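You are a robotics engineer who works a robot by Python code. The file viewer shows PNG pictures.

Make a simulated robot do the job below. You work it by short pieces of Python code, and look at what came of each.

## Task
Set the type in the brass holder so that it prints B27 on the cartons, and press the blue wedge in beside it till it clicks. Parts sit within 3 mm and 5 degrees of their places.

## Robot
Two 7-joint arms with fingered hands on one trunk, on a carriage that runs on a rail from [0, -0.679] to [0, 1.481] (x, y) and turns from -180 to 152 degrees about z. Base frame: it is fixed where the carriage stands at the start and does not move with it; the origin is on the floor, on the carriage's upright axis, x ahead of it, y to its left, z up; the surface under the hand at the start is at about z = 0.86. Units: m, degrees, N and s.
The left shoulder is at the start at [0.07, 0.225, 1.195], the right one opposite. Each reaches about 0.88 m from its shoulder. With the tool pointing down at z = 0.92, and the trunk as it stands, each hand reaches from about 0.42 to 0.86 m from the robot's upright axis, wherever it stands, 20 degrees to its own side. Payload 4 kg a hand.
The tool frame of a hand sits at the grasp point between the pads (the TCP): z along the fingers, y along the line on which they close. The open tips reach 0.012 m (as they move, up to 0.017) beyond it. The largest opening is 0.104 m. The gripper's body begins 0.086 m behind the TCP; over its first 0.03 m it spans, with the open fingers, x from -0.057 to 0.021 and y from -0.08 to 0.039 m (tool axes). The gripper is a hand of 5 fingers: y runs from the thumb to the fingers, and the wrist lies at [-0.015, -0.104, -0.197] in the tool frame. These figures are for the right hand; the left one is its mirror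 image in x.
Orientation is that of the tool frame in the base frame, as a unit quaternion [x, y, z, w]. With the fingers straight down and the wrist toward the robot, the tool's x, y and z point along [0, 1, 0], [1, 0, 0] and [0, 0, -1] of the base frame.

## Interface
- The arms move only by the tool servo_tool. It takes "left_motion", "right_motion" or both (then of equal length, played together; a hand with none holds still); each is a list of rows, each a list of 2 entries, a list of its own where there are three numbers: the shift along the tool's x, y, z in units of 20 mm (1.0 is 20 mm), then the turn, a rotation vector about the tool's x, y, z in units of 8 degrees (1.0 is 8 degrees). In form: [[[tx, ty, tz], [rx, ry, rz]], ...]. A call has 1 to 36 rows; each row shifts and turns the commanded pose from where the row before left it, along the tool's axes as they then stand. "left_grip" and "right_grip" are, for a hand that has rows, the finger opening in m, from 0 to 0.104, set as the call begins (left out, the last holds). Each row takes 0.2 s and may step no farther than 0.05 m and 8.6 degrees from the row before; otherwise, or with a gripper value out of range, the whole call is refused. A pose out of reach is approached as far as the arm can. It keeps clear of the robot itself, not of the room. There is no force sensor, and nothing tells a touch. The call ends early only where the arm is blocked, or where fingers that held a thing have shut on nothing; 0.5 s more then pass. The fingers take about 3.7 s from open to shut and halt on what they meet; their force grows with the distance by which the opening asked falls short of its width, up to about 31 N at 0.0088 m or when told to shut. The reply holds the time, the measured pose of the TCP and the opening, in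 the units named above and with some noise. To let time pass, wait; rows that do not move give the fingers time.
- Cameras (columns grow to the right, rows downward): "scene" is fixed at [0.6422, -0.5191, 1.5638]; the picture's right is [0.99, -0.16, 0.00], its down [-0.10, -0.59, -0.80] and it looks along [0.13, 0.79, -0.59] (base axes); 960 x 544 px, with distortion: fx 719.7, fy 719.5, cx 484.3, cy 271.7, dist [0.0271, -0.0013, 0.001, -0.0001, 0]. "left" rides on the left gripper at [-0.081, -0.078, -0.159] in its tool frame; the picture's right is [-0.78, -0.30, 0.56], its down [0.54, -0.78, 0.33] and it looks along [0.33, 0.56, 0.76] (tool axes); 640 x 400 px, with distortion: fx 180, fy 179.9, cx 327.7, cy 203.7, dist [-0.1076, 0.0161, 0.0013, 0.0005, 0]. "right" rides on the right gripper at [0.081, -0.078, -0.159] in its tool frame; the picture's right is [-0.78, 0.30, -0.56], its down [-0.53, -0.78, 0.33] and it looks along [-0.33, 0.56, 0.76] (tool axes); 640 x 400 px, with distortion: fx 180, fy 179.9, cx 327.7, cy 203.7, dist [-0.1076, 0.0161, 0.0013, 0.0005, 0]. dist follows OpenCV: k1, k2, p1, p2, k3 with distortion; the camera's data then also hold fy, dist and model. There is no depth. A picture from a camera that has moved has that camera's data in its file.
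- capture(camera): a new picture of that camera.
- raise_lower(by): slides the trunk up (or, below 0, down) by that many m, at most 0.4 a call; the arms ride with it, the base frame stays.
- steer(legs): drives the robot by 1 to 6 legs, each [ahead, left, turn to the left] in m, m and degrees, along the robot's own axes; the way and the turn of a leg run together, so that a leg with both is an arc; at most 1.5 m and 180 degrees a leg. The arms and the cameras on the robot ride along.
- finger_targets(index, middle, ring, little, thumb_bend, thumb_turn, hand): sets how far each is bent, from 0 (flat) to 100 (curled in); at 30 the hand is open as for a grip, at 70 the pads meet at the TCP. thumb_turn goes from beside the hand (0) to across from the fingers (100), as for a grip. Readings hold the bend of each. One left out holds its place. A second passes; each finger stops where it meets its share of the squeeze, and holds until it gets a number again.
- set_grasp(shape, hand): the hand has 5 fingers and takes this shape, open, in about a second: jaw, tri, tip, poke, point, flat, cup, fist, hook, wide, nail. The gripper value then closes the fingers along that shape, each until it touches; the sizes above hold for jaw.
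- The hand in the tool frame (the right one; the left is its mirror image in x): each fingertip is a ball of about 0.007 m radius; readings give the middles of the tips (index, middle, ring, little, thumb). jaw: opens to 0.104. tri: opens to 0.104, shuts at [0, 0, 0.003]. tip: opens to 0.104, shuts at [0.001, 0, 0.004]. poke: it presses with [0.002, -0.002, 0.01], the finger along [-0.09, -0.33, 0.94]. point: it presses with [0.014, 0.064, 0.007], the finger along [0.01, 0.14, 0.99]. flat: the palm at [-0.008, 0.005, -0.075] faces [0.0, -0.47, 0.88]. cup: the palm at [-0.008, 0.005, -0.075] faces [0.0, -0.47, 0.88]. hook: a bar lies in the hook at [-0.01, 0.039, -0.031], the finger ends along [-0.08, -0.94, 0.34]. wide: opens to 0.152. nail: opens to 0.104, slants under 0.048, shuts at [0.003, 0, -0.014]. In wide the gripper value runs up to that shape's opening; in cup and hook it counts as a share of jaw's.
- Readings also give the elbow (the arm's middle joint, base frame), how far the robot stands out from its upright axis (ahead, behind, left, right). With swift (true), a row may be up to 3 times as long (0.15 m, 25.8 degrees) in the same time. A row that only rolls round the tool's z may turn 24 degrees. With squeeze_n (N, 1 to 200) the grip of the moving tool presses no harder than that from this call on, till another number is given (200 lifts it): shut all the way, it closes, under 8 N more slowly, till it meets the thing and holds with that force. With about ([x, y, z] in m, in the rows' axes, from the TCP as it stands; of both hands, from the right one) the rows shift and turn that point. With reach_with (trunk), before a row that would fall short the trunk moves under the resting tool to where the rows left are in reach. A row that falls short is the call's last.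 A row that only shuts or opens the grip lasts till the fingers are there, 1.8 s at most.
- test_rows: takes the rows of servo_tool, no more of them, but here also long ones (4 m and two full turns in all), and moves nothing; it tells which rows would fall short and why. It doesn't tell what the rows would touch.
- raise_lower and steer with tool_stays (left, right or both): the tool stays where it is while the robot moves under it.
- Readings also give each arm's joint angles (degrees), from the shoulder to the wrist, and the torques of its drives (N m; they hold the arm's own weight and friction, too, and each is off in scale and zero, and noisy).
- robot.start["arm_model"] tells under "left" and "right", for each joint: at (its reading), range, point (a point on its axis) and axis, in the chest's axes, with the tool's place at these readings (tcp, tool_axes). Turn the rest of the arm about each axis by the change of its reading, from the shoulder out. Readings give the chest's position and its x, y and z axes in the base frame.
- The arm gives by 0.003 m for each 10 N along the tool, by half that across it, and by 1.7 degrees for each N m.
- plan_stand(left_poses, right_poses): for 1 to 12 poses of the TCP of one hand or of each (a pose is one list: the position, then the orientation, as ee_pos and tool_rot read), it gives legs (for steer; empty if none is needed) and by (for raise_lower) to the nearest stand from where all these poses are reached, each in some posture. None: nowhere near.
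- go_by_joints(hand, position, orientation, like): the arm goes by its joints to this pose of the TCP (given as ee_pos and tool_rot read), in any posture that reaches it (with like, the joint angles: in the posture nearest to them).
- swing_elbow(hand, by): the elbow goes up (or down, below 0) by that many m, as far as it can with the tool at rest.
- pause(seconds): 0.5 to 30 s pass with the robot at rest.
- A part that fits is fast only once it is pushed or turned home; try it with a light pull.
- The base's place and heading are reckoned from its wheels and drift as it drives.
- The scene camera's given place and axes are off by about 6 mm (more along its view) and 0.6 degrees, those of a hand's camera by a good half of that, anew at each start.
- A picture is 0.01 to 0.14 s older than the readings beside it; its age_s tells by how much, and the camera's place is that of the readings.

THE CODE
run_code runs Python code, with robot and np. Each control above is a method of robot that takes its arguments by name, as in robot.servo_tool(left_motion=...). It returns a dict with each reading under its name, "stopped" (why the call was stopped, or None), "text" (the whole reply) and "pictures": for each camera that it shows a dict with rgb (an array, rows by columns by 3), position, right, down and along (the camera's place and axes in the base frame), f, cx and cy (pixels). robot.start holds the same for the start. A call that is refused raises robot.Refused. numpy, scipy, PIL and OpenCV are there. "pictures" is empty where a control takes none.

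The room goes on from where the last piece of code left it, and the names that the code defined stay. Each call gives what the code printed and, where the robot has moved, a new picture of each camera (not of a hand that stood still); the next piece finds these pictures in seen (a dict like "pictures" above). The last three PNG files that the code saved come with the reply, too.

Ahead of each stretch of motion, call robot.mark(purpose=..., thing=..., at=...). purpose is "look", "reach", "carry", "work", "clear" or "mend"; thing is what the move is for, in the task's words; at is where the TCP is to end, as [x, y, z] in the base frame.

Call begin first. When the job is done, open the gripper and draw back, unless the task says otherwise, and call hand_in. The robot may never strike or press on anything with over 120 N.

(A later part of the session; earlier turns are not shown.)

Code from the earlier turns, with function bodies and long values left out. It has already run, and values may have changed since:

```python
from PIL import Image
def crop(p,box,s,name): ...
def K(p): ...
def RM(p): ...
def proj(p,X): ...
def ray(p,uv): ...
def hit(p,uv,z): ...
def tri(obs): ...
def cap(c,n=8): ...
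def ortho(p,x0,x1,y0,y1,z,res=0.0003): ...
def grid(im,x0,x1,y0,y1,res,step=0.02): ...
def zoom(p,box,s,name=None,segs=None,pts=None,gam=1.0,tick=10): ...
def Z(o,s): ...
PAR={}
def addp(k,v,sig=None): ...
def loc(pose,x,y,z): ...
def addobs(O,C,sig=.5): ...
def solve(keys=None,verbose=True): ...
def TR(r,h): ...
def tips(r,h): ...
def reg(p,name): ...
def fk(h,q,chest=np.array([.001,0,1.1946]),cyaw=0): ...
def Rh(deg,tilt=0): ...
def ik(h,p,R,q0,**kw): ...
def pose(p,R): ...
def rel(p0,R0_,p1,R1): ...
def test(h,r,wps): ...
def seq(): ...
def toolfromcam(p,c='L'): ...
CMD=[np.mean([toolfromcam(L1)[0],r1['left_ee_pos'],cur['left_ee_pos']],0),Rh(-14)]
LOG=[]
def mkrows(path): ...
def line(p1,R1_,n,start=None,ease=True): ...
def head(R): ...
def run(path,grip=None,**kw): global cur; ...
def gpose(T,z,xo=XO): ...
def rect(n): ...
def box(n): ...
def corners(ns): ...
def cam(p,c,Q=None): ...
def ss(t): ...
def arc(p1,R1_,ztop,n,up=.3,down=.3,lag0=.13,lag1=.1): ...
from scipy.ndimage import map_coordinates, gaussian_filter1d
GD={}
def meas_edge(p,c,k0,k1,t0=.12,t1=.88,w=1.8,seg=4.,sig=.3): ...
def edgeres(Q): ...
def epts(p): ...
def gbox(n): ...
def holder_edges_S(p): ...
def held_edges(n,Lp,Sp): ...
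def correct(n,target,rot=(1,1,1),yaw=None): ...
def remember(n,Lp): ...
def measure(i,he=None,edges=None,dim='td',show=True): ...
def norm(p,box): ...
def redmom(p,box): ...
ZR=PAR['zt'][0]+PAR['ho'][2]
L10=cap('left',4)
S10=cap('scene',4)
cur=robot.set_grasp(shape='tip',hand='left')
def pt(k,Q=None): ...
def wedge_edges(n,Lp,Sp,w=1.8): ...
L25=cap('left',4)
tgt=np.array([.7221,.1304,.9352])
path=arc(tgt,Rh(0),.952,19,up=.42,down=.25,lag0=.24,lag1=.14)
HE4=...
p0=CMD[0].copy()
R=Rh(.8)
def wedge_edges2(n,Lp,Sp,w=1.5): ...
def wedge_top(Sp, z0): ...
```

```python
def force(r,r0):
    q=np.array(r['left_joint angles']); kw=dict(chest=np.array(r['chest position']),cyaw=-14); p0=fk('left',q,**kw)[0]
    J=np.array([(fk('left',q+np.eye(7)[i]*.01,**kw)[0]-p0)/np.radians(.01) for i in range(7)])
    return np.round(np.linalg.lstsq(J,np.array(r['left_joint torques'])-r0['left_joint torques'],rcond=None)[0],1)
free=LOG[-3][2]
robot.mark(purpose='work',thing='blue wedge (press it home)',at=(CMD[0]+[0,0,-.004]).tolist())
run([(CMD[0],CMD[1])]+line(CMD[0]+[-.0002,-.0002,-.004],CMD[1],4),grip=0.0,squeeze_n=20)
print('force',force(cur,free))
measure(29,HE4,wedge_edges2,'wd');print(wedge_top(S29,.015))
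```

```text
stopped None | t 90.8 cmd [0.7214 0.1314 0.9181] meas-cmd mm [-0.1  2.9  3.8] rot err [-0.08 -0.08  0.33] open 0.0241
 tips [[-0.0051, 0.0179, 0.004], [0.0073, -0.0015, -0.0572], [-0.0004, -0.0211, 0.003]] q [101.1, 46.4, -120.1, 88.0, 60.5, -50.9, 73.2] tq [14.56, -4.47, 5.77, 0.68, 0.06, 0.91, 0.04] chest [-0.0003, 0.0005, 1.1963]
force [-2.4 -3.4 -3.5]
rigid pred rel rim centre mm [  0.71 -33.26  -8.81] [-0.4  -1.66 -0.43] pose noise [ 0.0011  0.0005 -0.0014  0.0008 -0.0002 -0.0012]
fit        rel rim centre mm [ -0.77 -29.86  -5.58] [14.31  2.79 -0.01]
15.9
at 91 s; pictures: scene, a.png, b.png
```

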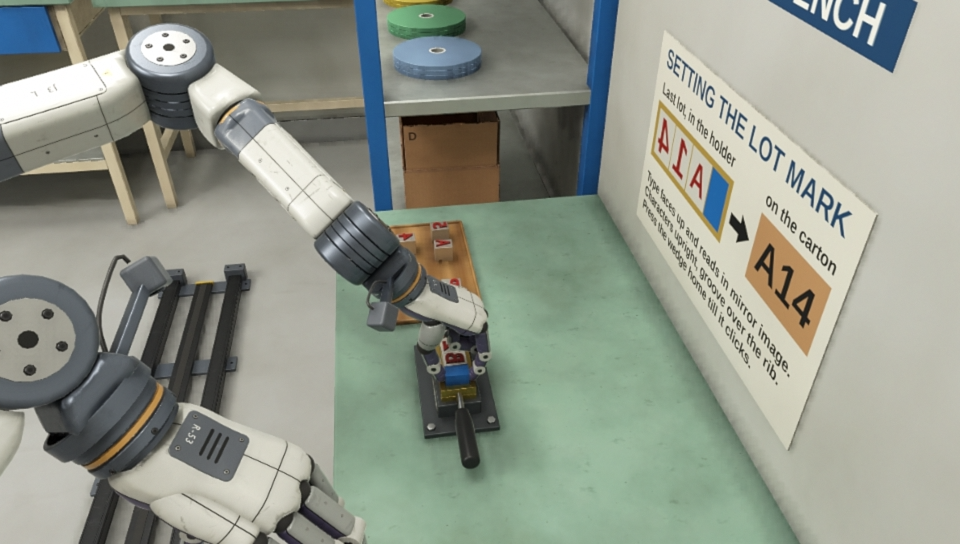

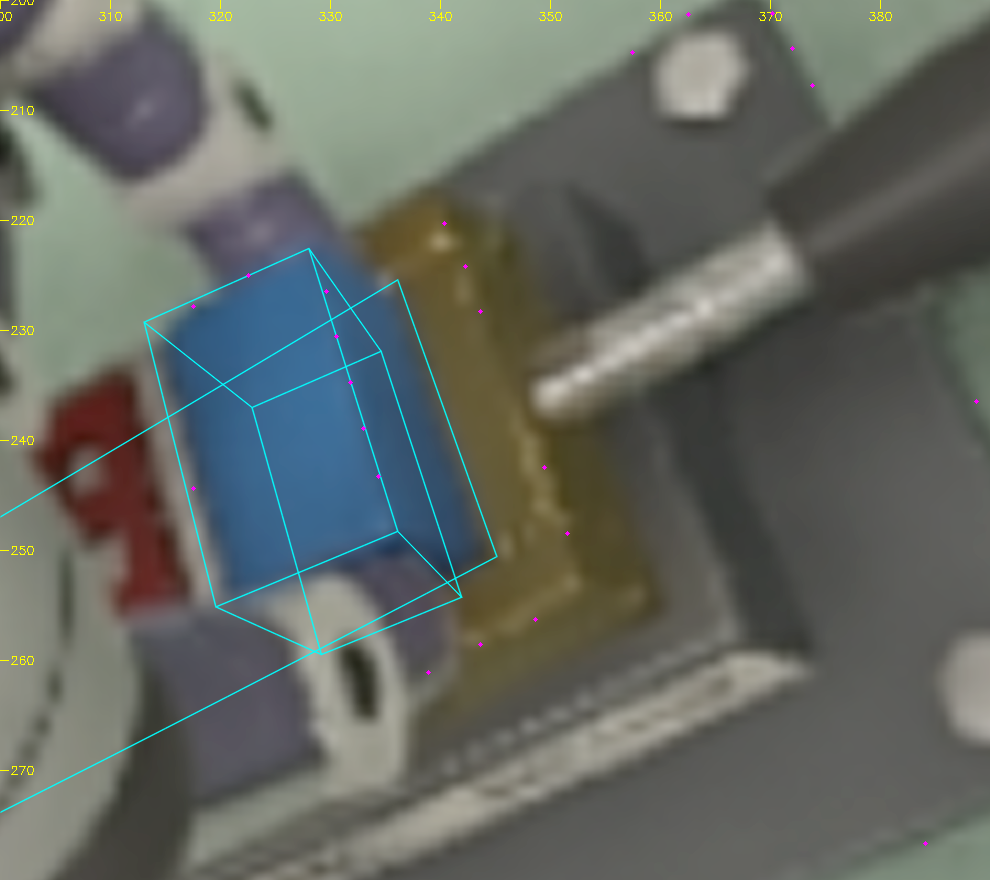

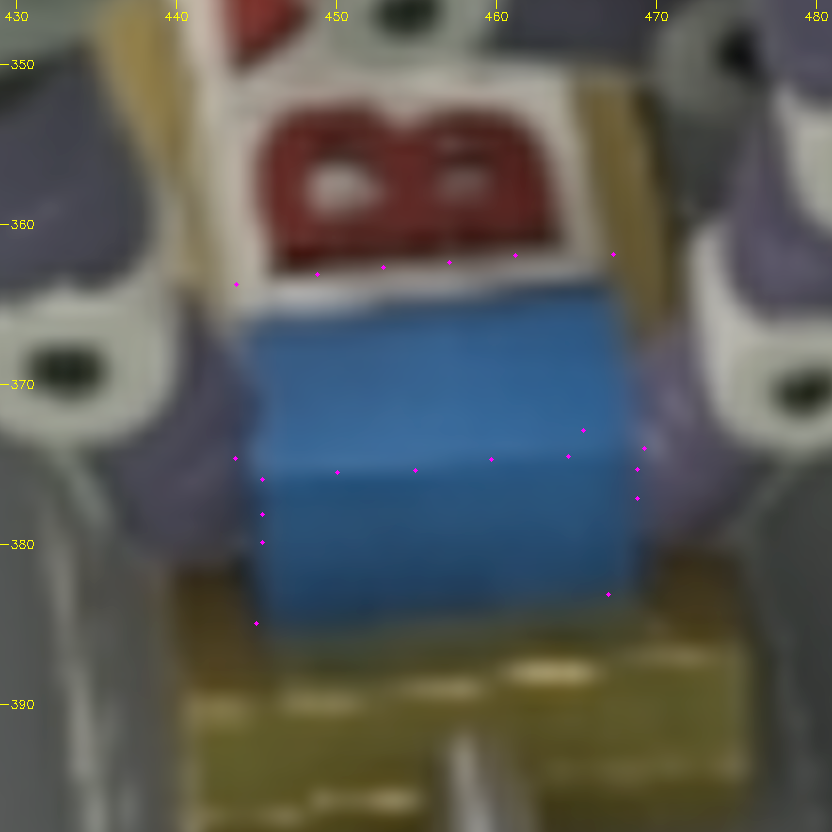

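```python
robot.mark(purpose='clear',thing='blue wedge',at=[.7225,.134,.950])
R=CMD[1]
run([(CMD[0],R)],grip=.044)
p=np.array([.7228,.1340,.950])
run(arc(p,Rh(0),.950,6,up=1.0,down=.01,lag0=.5,lag1=0))
cur=robot.set_grasp(shape='poke',hand='left'); print(cur['left_fingertips'],cur['left_bend'],cur['left_ee_pos'])
L30=cap('left');S30=cap('scene');reg(L30,'L30')
print(wedge_top(S30,.015),tips(cur,'left'))
zoom(cam(L30,'L'),(290,195,390,285),10,'a.png',pts=list(tips(cur,'left'))+corners(['ho']),gam=.7);
zoom(cam(S30,'S'),(420,320,500,405),11,'b.png',pts=list(tips(cur,'left')),gam=.8);
```

```text
stopped None | t 92.2 cmd [0.7214 0.1314 0.9181] meas-cmd mm [-1.5  1.  -0.3] rot err [ 0.    0.   -0.07] open 0.0446
 tips [[-0.0001, 0.0291, 0.0041], [0.008, -0.0038, -0.0478], [0.0004, -0.0298, 0.0028]] q [100.7, 46.2, -120.1, 87.8, 60.6, -50.6, 73.0] tq [17.76, -1.96, 6.17, -1.33, -0.47, 0.23, 0.03] chest [0.0001, -0.001, 1.1954]
stopped None | t 93.9 cmd [0.7228 0.134  0.95  ] meas-cmd mm [-0.9  1.4 -0.1] rot err [0. 0. 0.] open 0.0444
 tips [[-0.0001, 0.0291, 0.0041], [0.008, -0.0038, -0.0478], [0.0004, -0.0298, 0.0028]] q [104.7, 47.1, -120.3, 88.5, 64.6, -51.8, 69.0] tq [17.48, -2.13, 6.33, -1.43, -0.36, 0.19, 0.0] chest [0.0003, -0.0009, 1.1949]
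[[-0.0016, 0.0039, 0.0036], [0.0084, -0.003, -0.045], [0.0251, -0.0071, -0.0495], [0.038, -0.0087, -0.0567], [-0.0119, 0.001, -0.0388]] [70.0, 91.0, 91.0, 93.0, 100.0, 94.0] [0.7216, 0.1354, 0.95]
16.1 [[0.7255 0.1338 0.9464]
 [0.7186 0.1438 0.995 ]
 [0.7145 0.1605 0.9995]
 [0.7129 0.1734 1.0067]
 [0.7226 0.1235 0.9888]]
at 96 s; pictures: scene, left, a.png, b.png
```

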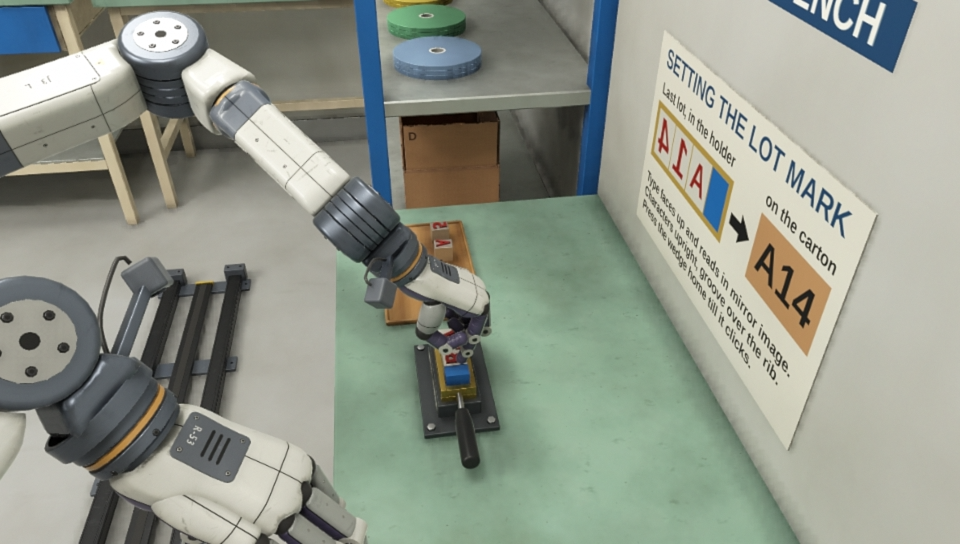

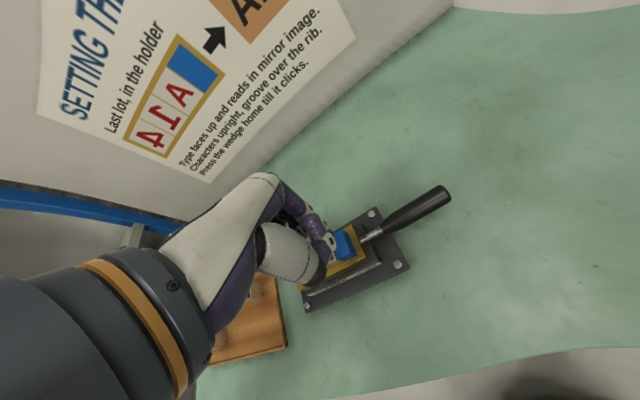

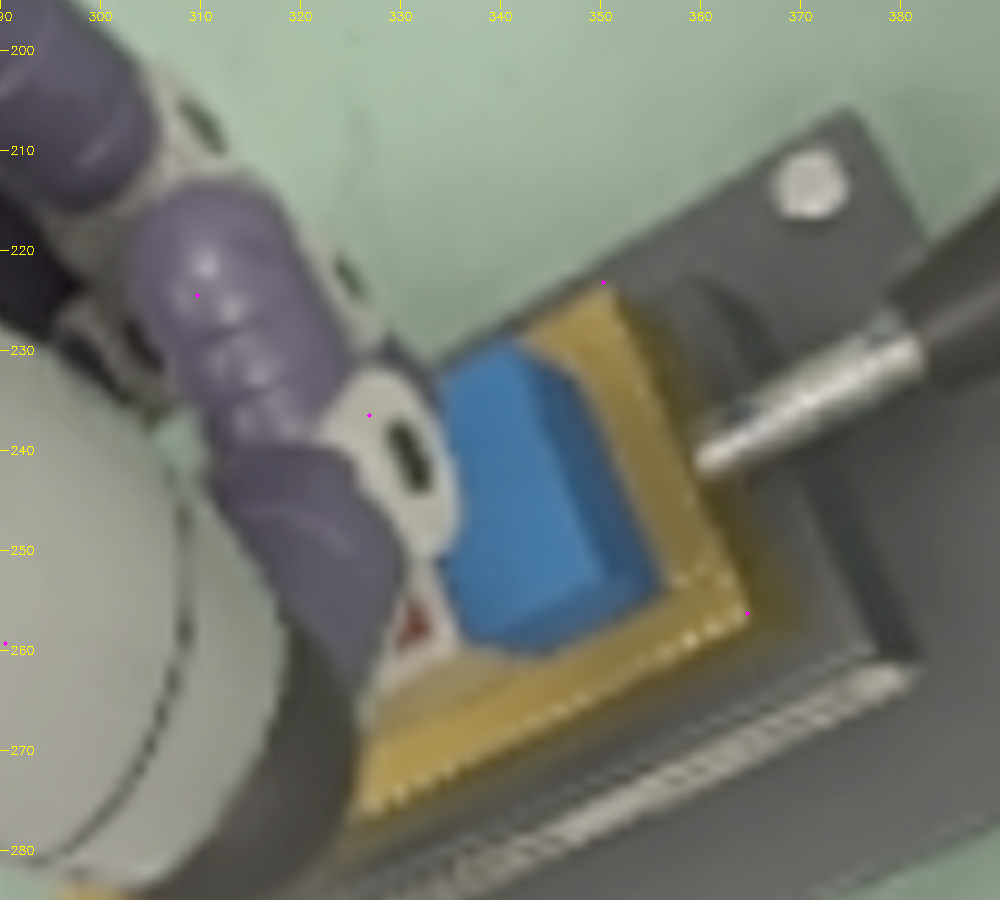

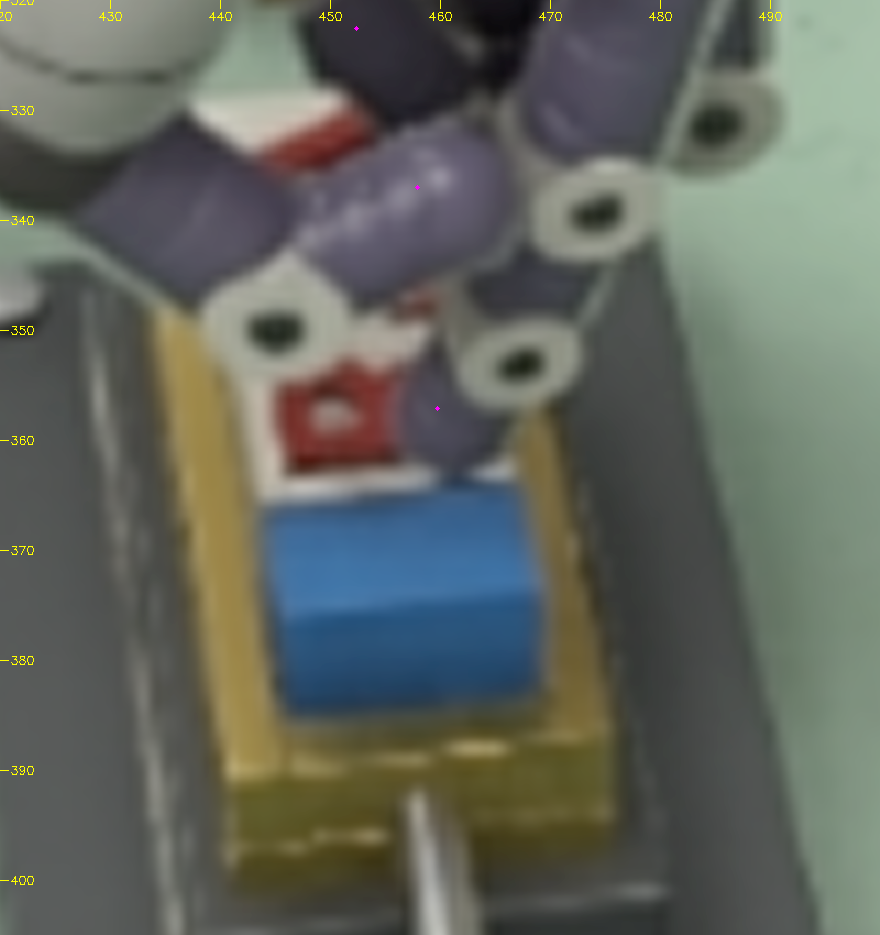

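```python
R=CMD[1];pp=CMD[0]+[-.0048,-.0007,-.012]
robot.mark(purpose='work',thing='blue wedge (press it home)',at=(pp+[0,0,-.011]).tolist())
a1=line(pp,R,4); run(a1+line(pp+[0,0,-.011],R,7,start=a1[-1],ease=False))
print('force',force(cur,free),tips(cur,'left')[0])
L31=cap('left');S31=cap('scene');print(wedge_top(S31,.014))
zoom(cam(L31,'L'),(290,195,390,285),10,'a.png',gam=.7);
zoom(cam(S31,'S'),(420,320,500,405),11,'b.png',pts=list(tips(cur,'left')),gam=.8);
```

```text
stopped None | t 98.0 cmd [0.718  0.1333 0.927 ] meas-cmd mm [-0.6  1.7  8.1] rot err [-0.   -0.49  0.  ] open 0.0
 tips [[-0.0028, -0.0017, 0.0018], [0.0093, -0.0048, -0.0471], [-0.0068, -0.003, -0.0403]] q [102.6, 47.2, -120.2, 89.1, 61.5, -50.9, 71.5] tq [10.21, -3.23, 2.7, 0.08, 0.52, 0.01, -0.05] chest [-0.0011, 0.0009, 1.1955]
force [ -0.7  -1.5 -11.1] [0.7157 0.1322 0.9333]
14.7
at 98 s; pictures: scene, left, a.png, b.png
```

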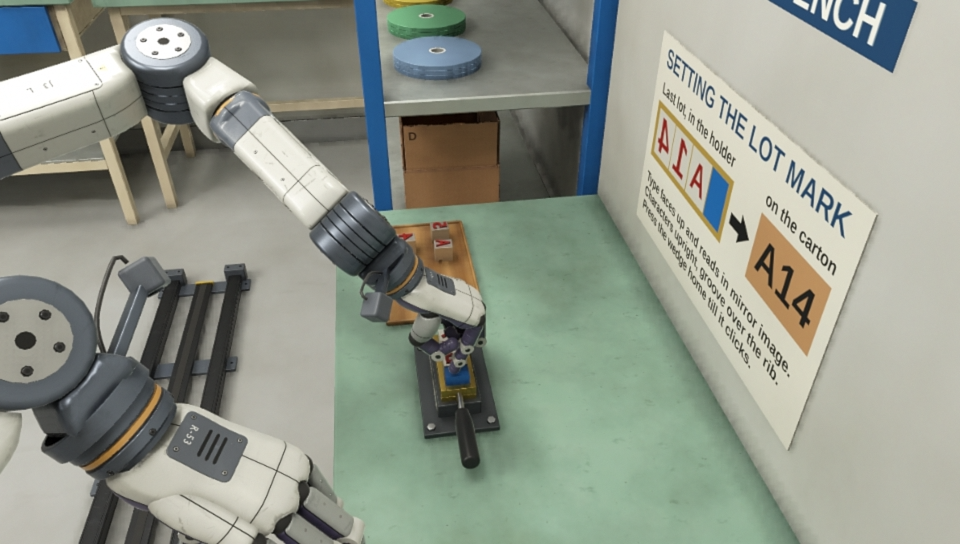

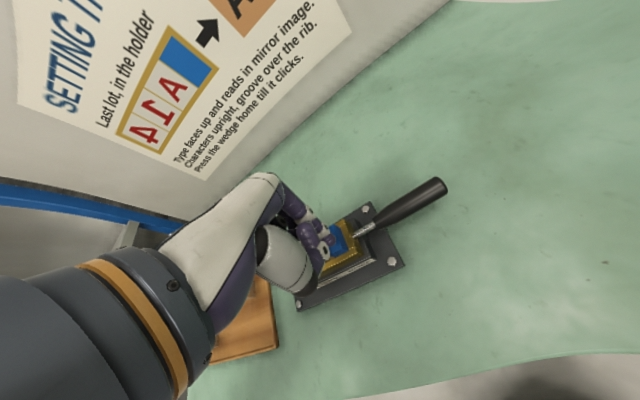

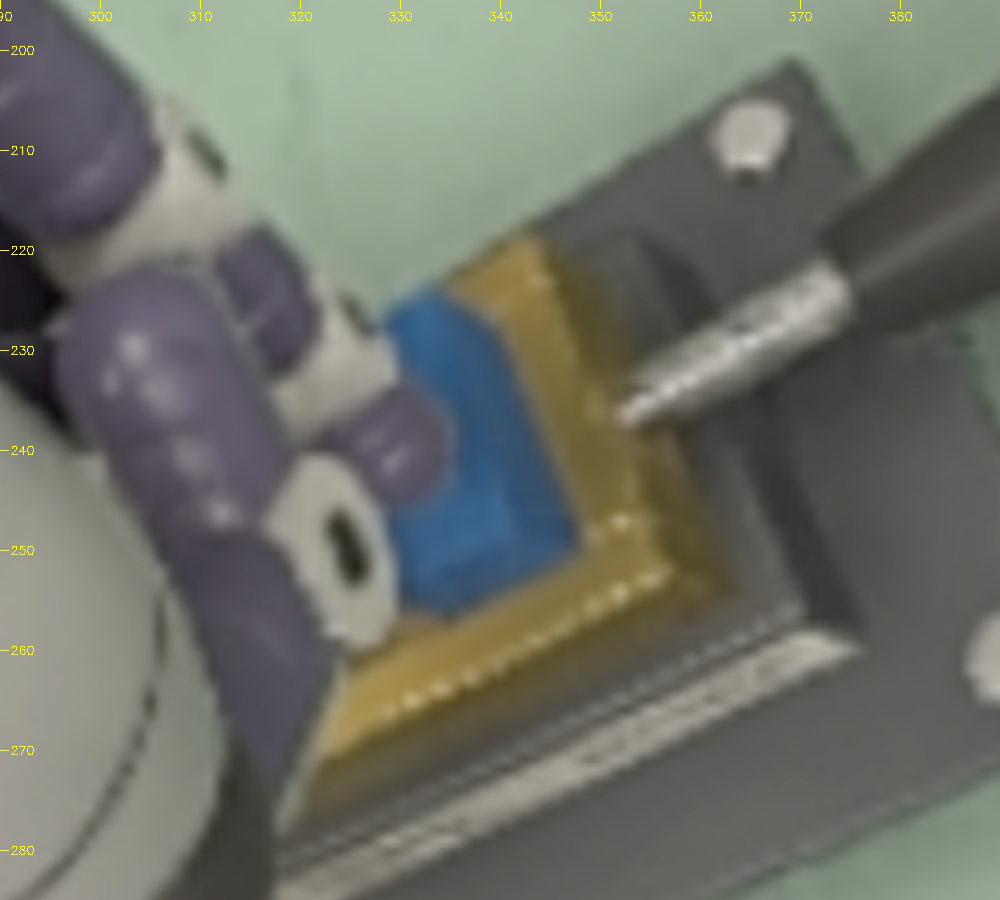

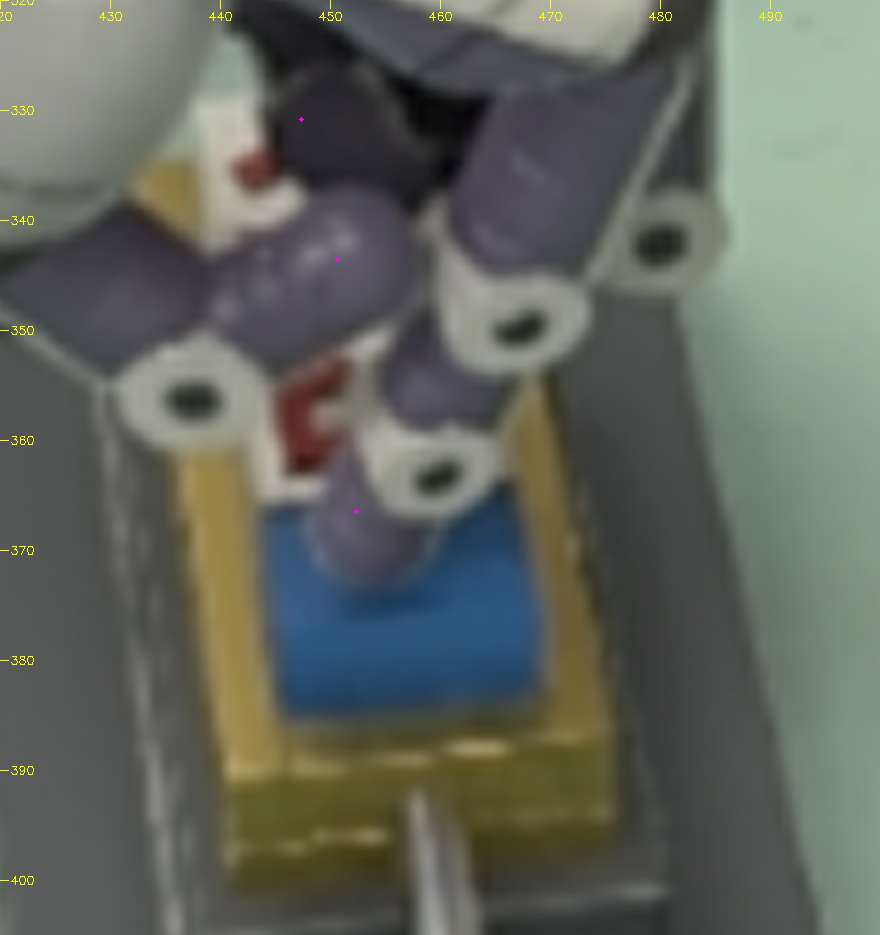

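```python
def wprof(Sp):
    q=cam(Sp,'S'); zs=np.arange(.006,.036,.0001); xs=np.r_[np.linspace(-.0135,-.011,5),np.linspace(.0105,.0135,5)]
    X=np.array([[loc(PAR['H'],x,-.0451,ZR+z) for z in zs] for x in xs]); uv=proj(q,X)
    g=Sp['rgb'].astype(float)
    pr=map_coordinates(g.mean(2),[uv[...,1],uv[...,0]],order=3).mean(0)
    return np.round(pr[:150:10]).astype(int)
run(line(CMD[0]+[.0008,0,-.007],CMD[1],5,ease=False))
print('force',force(cur,free),tips(cur,'left')[0])
L32=cap('left');S32=cap('scene');print(wedge_top(S32,.014))
for S in (S30,S31,S32): print(wprof(S))
zoom(cam(L32,'L'),(290,195,390,285),10,'a.png',gam=.7);
zoom(cam(S32,'S'),(420,320,500,405),11,'b.png',pts=list(tips(cur,'left')),gam=.8);
```

```text
stopped None | t 99.5 cmd [0.7188 0.1333 0.92  ] meas-cmd mm [ 0.3  1.9 14.3] rot err [-0.16 -0.81  0.  ] open 0.0
 tips [[-0.0028, -0.0017, 0.0018], [0.0093, -0.0048, -0.0471], [-0.0068, -0.003, -0.0403]] q [102.2, 47.2, -120.0, 88.6, 61.3, -50.5, 71.6] tq [5.49, -2.86, -0.21, 1.31, 1.06, -0.25, -0.11] chest [-0.0031, -0.0, 1.1954]
force [ -2.4  -1.2 -18.1] [0.7174 0.1324 0.9325]
14.9
[57 59 61 63 64 65 66 66 67 72 82 92 97 96 95]
[58 61 63 64 66 67 68 68 69 70 70 69 68 67 67]
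[59 61 63 65 66 68 68 69 70 71 71 70 69 68 66]
at 100 s; pictures: scene, a.png, b.png
```

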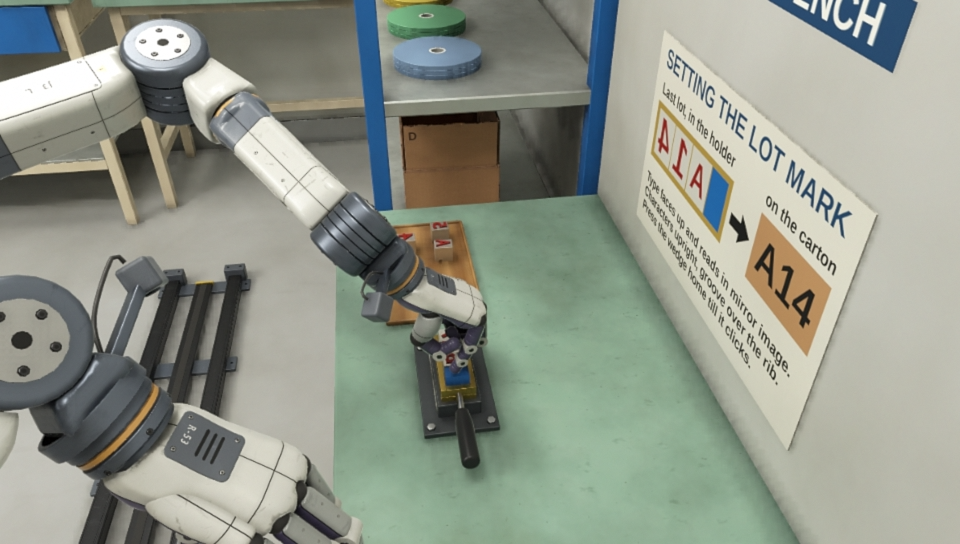

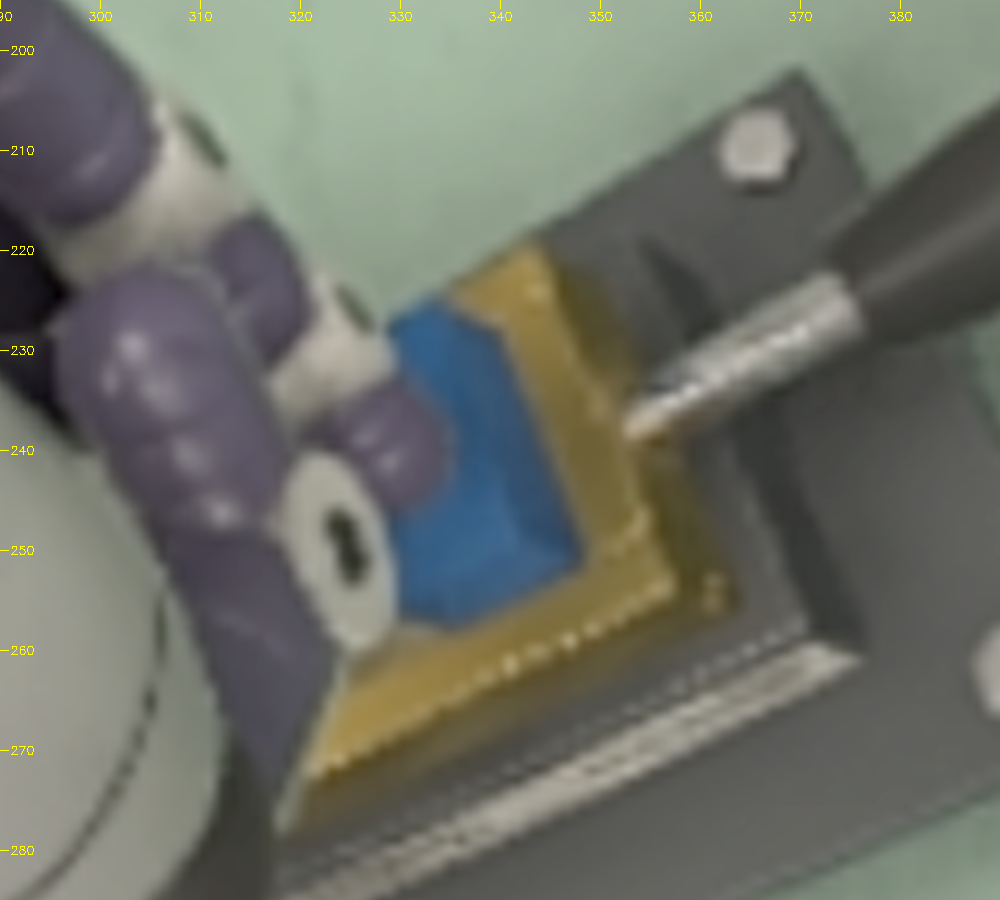

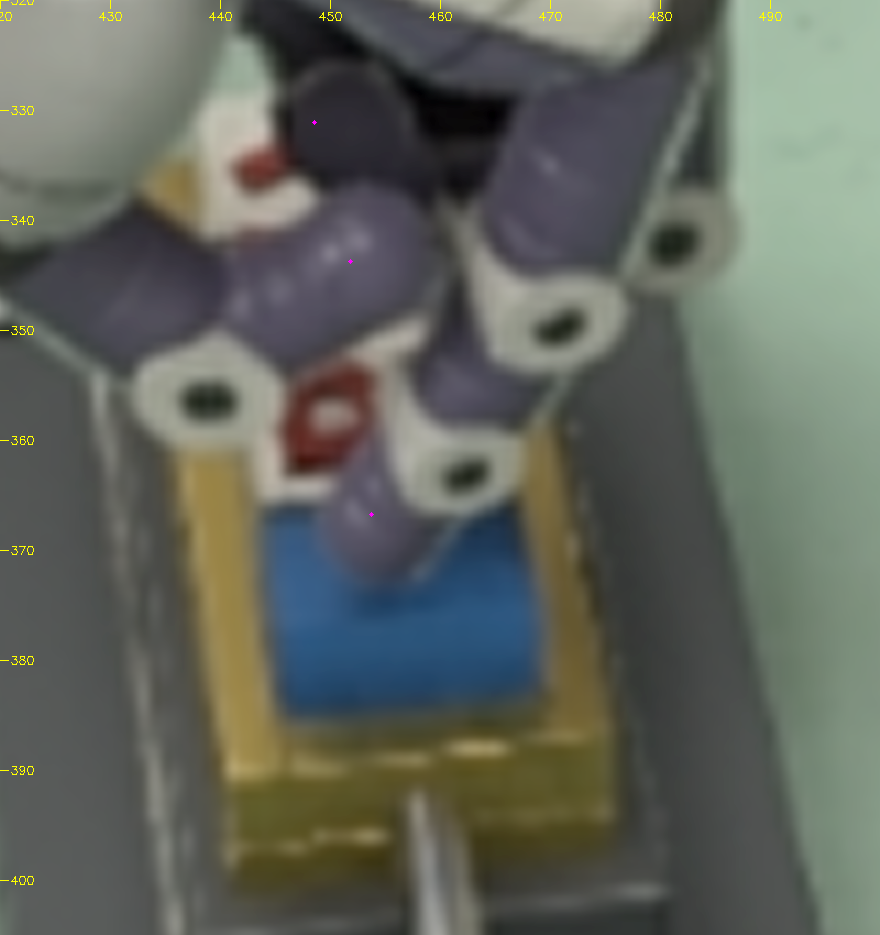

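```python
reg(L10,'L10')
for it in range(3):
    for e in [('ho-+','ho--',.05,.9),('ho++','ho+-',.4,.8),('hi-+','hi--',.35,.9),('hi++','hi+-',.35,.9),('hi--','hi+-',.1,.8),('pl-+','pl--',.05,.7),('pl++','pl+-',.05,.6),('pl-+','pl++',.05,.95),('ho-+','ho++',.02,.25)]: meas_edge(L10,'L',*e,w=2.5 if it==0 else 1.5)
    solve(['nL10'],False)
addp('G10',[PAR['H'][0],PAR['H'][1]+.0335,ZR-.012,0,0,0],[.003]*3+[.002,.002,.1])
for it in range(3):
    for k0,k1 in (('t++','t+-'),('t+-','t--'),('t--','t-+'),('t-+','t++')):
        meas_edge(L10,'L','G10'+k0,'G10'+k1,w=1.6); meas_edge(S10,'S','G10'+k0,'G10'+k1,.1,.7,w=1.3)
    solve(['G10','nL10'],False)
print((PAR['G10'][:3]-[PAR['H'][0],PAR['H'][1],ZR])*1000,PAR['G10'][3:],'top over rim',PAR['G10'][2]+PAR['td'][2]-ZR,PAR['nL10'])
P_=[loc(PAR['H'],.0154,y,ZR-d) for y in (.01,-.005,-.02,-.035) for d in (0,.008,.010,.012,.014)]+[loc(PAR['H'],x,-.0455,ZR-d) for x in (-.005,.008) for d in (0,.008,.010,.012,.014)]
zoom(cam(L10,'L'),(385,145,535,275),8,'a.png',pts=P_+corners(['G10t','G10b']),gam=.8);
zoom(cam(L10,'L'),(480,215,630,340),8,'b.png',pts=P_,gam=.8);
```

```text
[  0.2671  33.5594 -11.309 ] [-0.0012 -0.0006  0.0276] top over rim 0.015202158547929612 [ 0.0005  0.001  -0.     -0.003  -0.0022  0.0007]
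at 100 s; pictures: a.png, b.png
```

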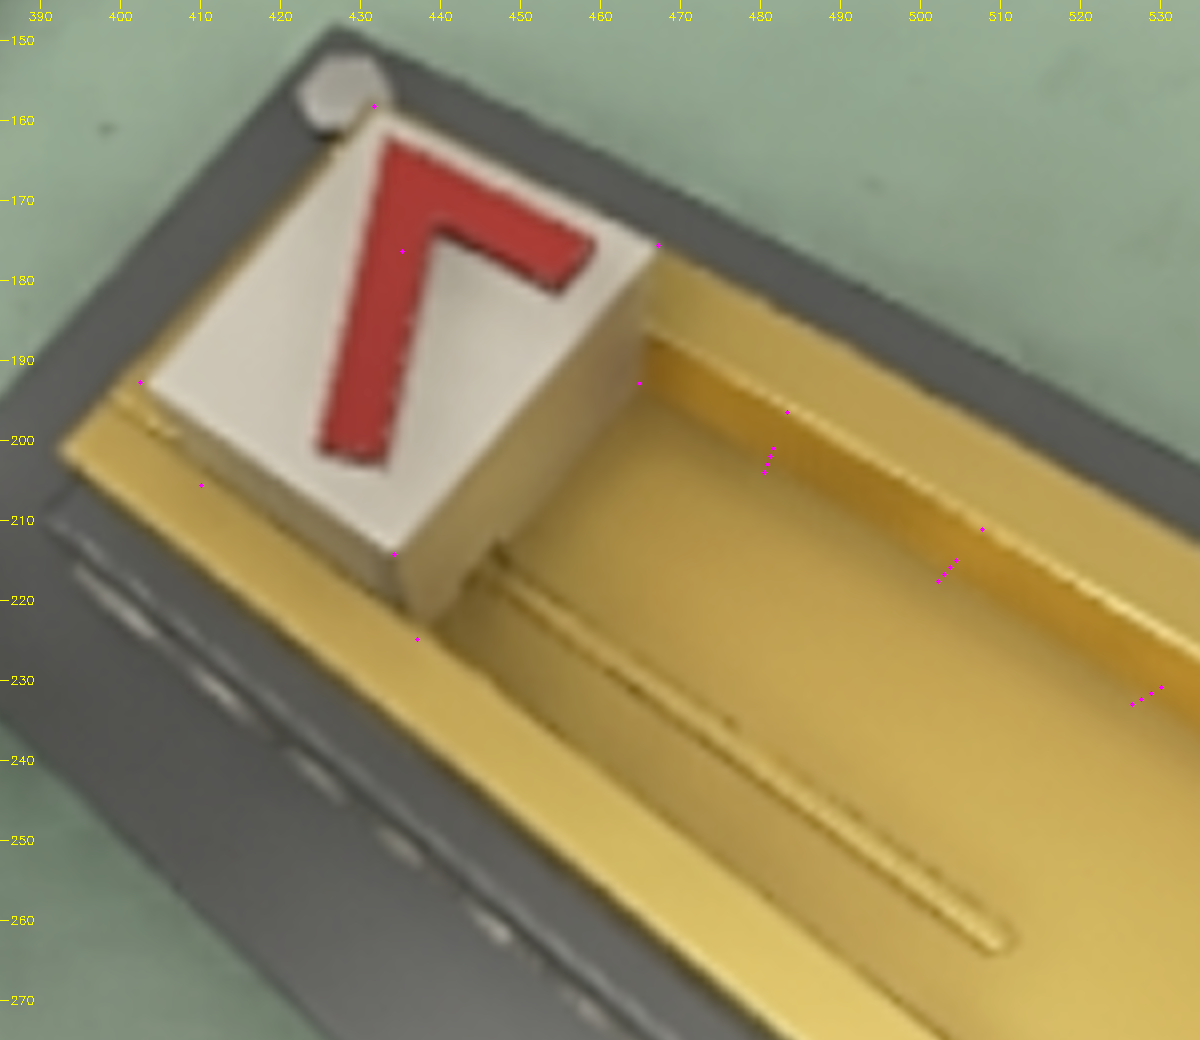

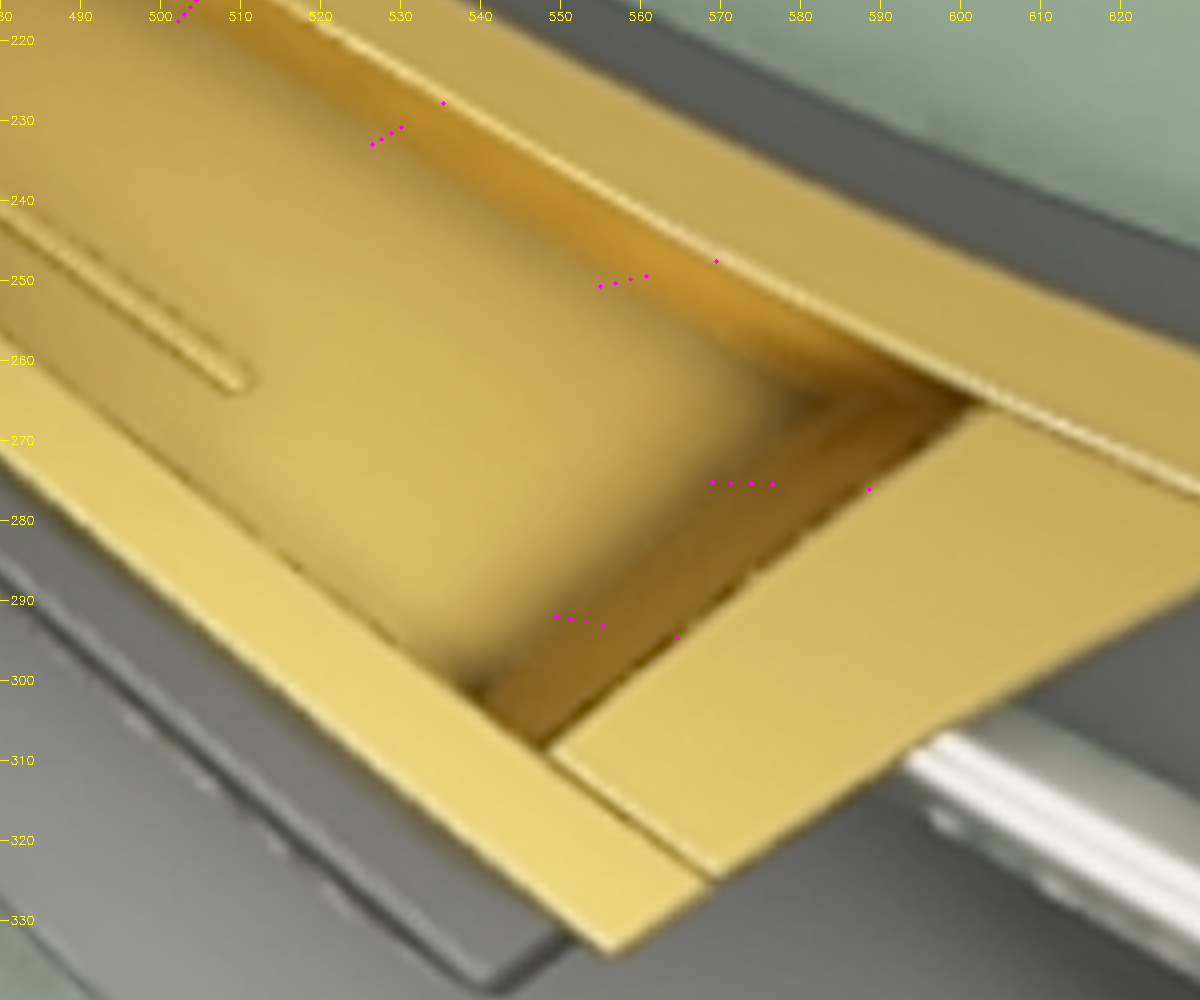

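```python
run(line(CMD[0]+[-.0004,0,-.008],CMD[1],5,ease=False))
print('force',force(cur,free),tips(cur,'left')[0])
L33=cap('left');S33=cap('scene');print(wedge_top(S33,.014),wprof(S33))
zoom(cam(L33,'L'),(290,195,390,285),10,'a.png',gam=.7);
zoom(cam(S33,'S'),(420,320,500,405),11,'b.png',pts=list(tips(cur,'left')),gam=.8);
```

```text
stopped None | t 101.1 cmd [0.7184 0.1333 0.912 ] meas-cmd mm [ 3.7  1.2 21.4] rot err [-0.57 -1.38  0.24] open 0.0
 tips [[-0.0034, -0.0055, 0.0002], [0.0093, -0.0048, -0.0471], [-0.0068, -0.003, -0.0403]] q [101.7, 47.2, -119.7, 88.4, 60.5, -50.1, 72.1] tq [-2.69, -5.2, -3.97, 4.63, 2.98, -0.38, -0.23] chest [-0.0035, 0.0002, 1.1954]
force [ -5.5  -5.5 -30.6] [0.7166 0.1311 0.9331]
14.7 [59 61 63 65 66 67 68 69 71 72 72 71 70 68 66]
at 101 s; pictures: scene, a.png, b.png
```

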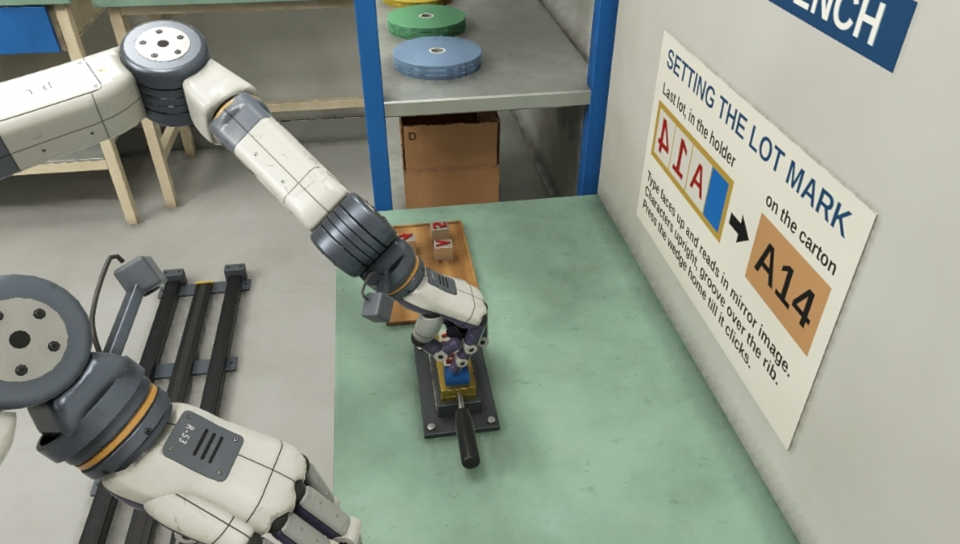

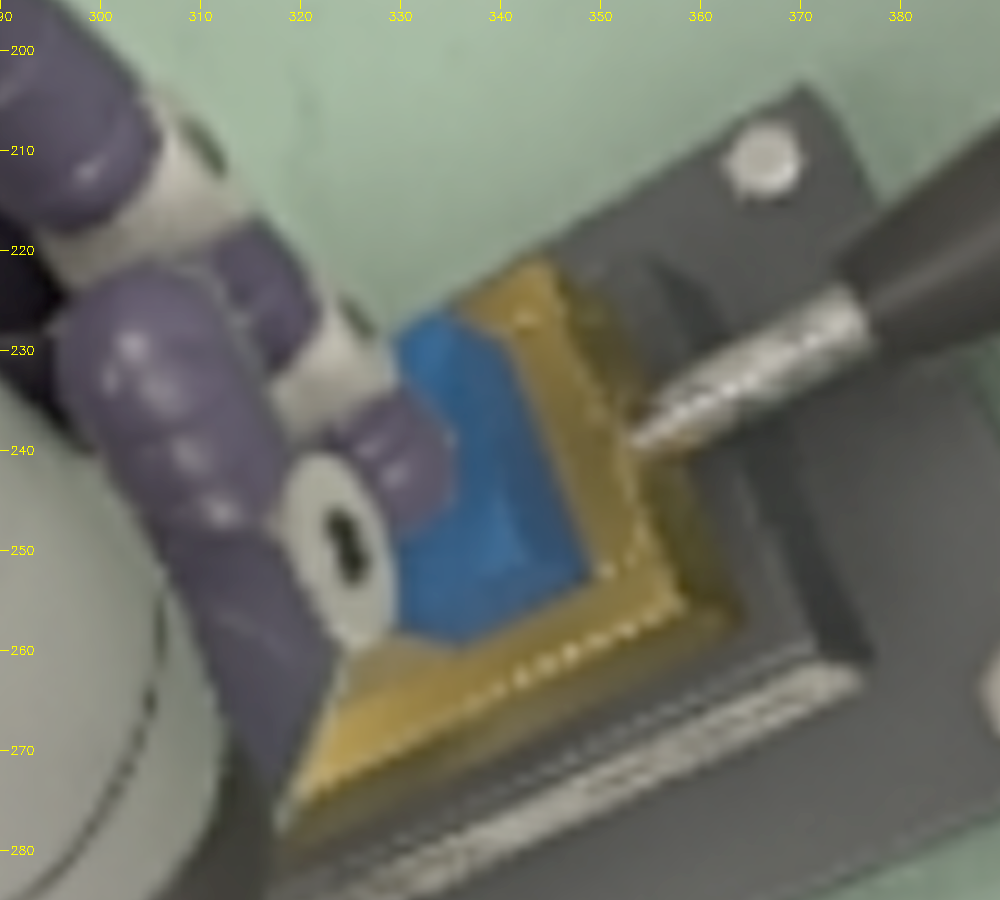

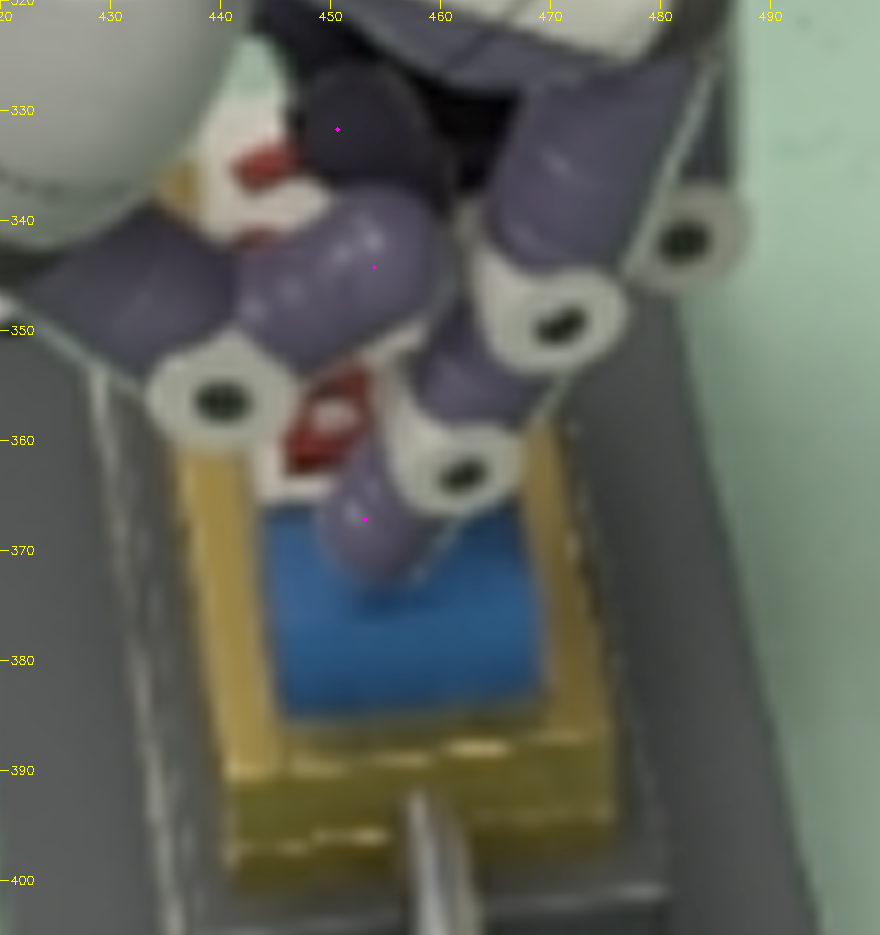

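```python
def blue(p):
    g=p['rgb'].astype(float); return g[...,0]
def vedge(p,x,y0,y1):
    ys=np.arange(y0,y1,.02); pr=np.mean([map_coordinates(p['rgb'].astype(float).mean(2),[ys,np.full_like(ys,xx)],order=3) for xx in (x-1,x,x+1)],0)
    return round(ys[np.argmax(np.abs(gaussian_filter1d(pr,20,order=1,mode='nearest')))],2)
def hedge(p,y,x0,x1):
    xs=np.arange(x0,x1,.02); g=p['rgb'].astype(float); pr=np.mean([map_coordinates(g[...,2]-g[...,0],[np.full_like(xs,yy),xs],order=3) for yy in (y-1,y,y+1)],0)
    return round(xs[np.argmax(np.abs(gaussian_filter1d(pr,20,order=1,mode='nearest')))],2)
for n in range(27,34):
    p=globals()['S%d'%n]; print(n,'far',vedge(p,446,363.5,369),vedge(p,465,362,368),'near',vedge(p,448,372,379),vedge(p,466,371,378),'rim',vedge(p,449,382,388),vedge(p,465,381,386),'sides',hedge(p,375,441,448),hedge(p,375,465,472),hedge(p,382,442,449),hedge(p,381,465,472))
print(cur['chest axes'],free['chest axes'])
print('rib end',(hit(cam(L10,'L'),(510,263.5),ZR-.009)-[PAR['H'][0],PAR['H'][1],ZR])*1000)
ims=[zoom(globals()['S%d'%n],(435,355,480,395),12,gam=.7) for n in (28,29,30,33)]
Image.fromarray(np.vstack([np.hstack(ims[:2]),np.hstack(ims[2:])])).save('a.png')
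for it in range(2):
    for e in HE4: meas_edge(L30,'L',*e,w=2.2 if it==0 else 1.4)
    solve(['nL30'],False)
GD['G30']='wd';addp('G30',[PAR['H'][0],PAR['H'][1]-.036,ZR-.008,0,0,0],[.002,.002,.004,.05,.05,.05])
for it in range(3):
    for k0,k1,t0,t1 in (('t-+','t++',.05,.6),('t--','t+-',.1,.9),('t--','b--',.1,.55),('t+-','b+-',.1,.55),('t--','t-+',.1,.9),('t+-','t++',.1,.9)): meas_edge(S30,'S','G30'+k0,'G30'+k1,t0,t1,w=1.4)
    for k0,k1,t0,t1 in (('t++','t-+',.75,.95),('t++','t+-',.45,.9),('t+-','b+-',.1,.55),('t+-','t--',.1,.9),('t--','t-+',.1,.9),('t-+','b-+',.1,.55)): meas_edge(L30,'L','G30'+k0,'G30'+k1,t0,t1,w=1.5)
    solve(['G30','nL30'],False)
print((PAR['G30'][:3]-[PAR['H'][0],PAR['H'][1],ZR])*1000,np.degrees(PAR['G30'][3:]))
zoom(cam(L30,'L'),(315,215,375,280),15,'b.png',segs=gbox('G30')+rect('hi'),gam=.7);
```

```text
27 far 364.68 362.36 near 374.12 371.82 rim 384.08 381.96 sides 444.74 469.0 444.84 469.08
28 far 365.52 363.58 near 375.52 373.86 rim 383.34 385.24 sides 444.76 469.3 445.12 469.56
29 far 365.46 363.46 near 375.62 374.46 rim 383.42 385.22 sides 444.7 468.68 444.98 469.12
30 far 365.4 363.64 near 375.8 374.0 rim 385.3 385.28 sides 444.28 469.36 445.02 469.34
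31 far 365.42 363.72 near 377.2 371.42 rim 385.32 385.18 sides 443.96 469.28 444.8 469.34
32 far 365.4 365.78 near 377.06 371.54 rim 385.32 385.24 sides 444.0 469.12 444.78 469.36
33 far 365.4 365.66 near 377.2 371.72 rim 385.3 385.2 sides 444.04 469.02 444.82 469.32
[[0.9705, -0.2412, 0.0033], [0.2412, 0.9705, 0.0007], [-0.0034, 0.0001, 1.0]] [[0.9705, -0.2413, -0.0001], [0.2413, 0.9705, 0.0], [0.0001, -0.0001, 1.0]]
rib end [ -6.3107 -23.8604  -9.    ]
[ -0.0755 -35.2729  -7.4338] [ 1.6933 -0.1013 -1.7035]
at 101 s; pictures: a.png, b.png
```

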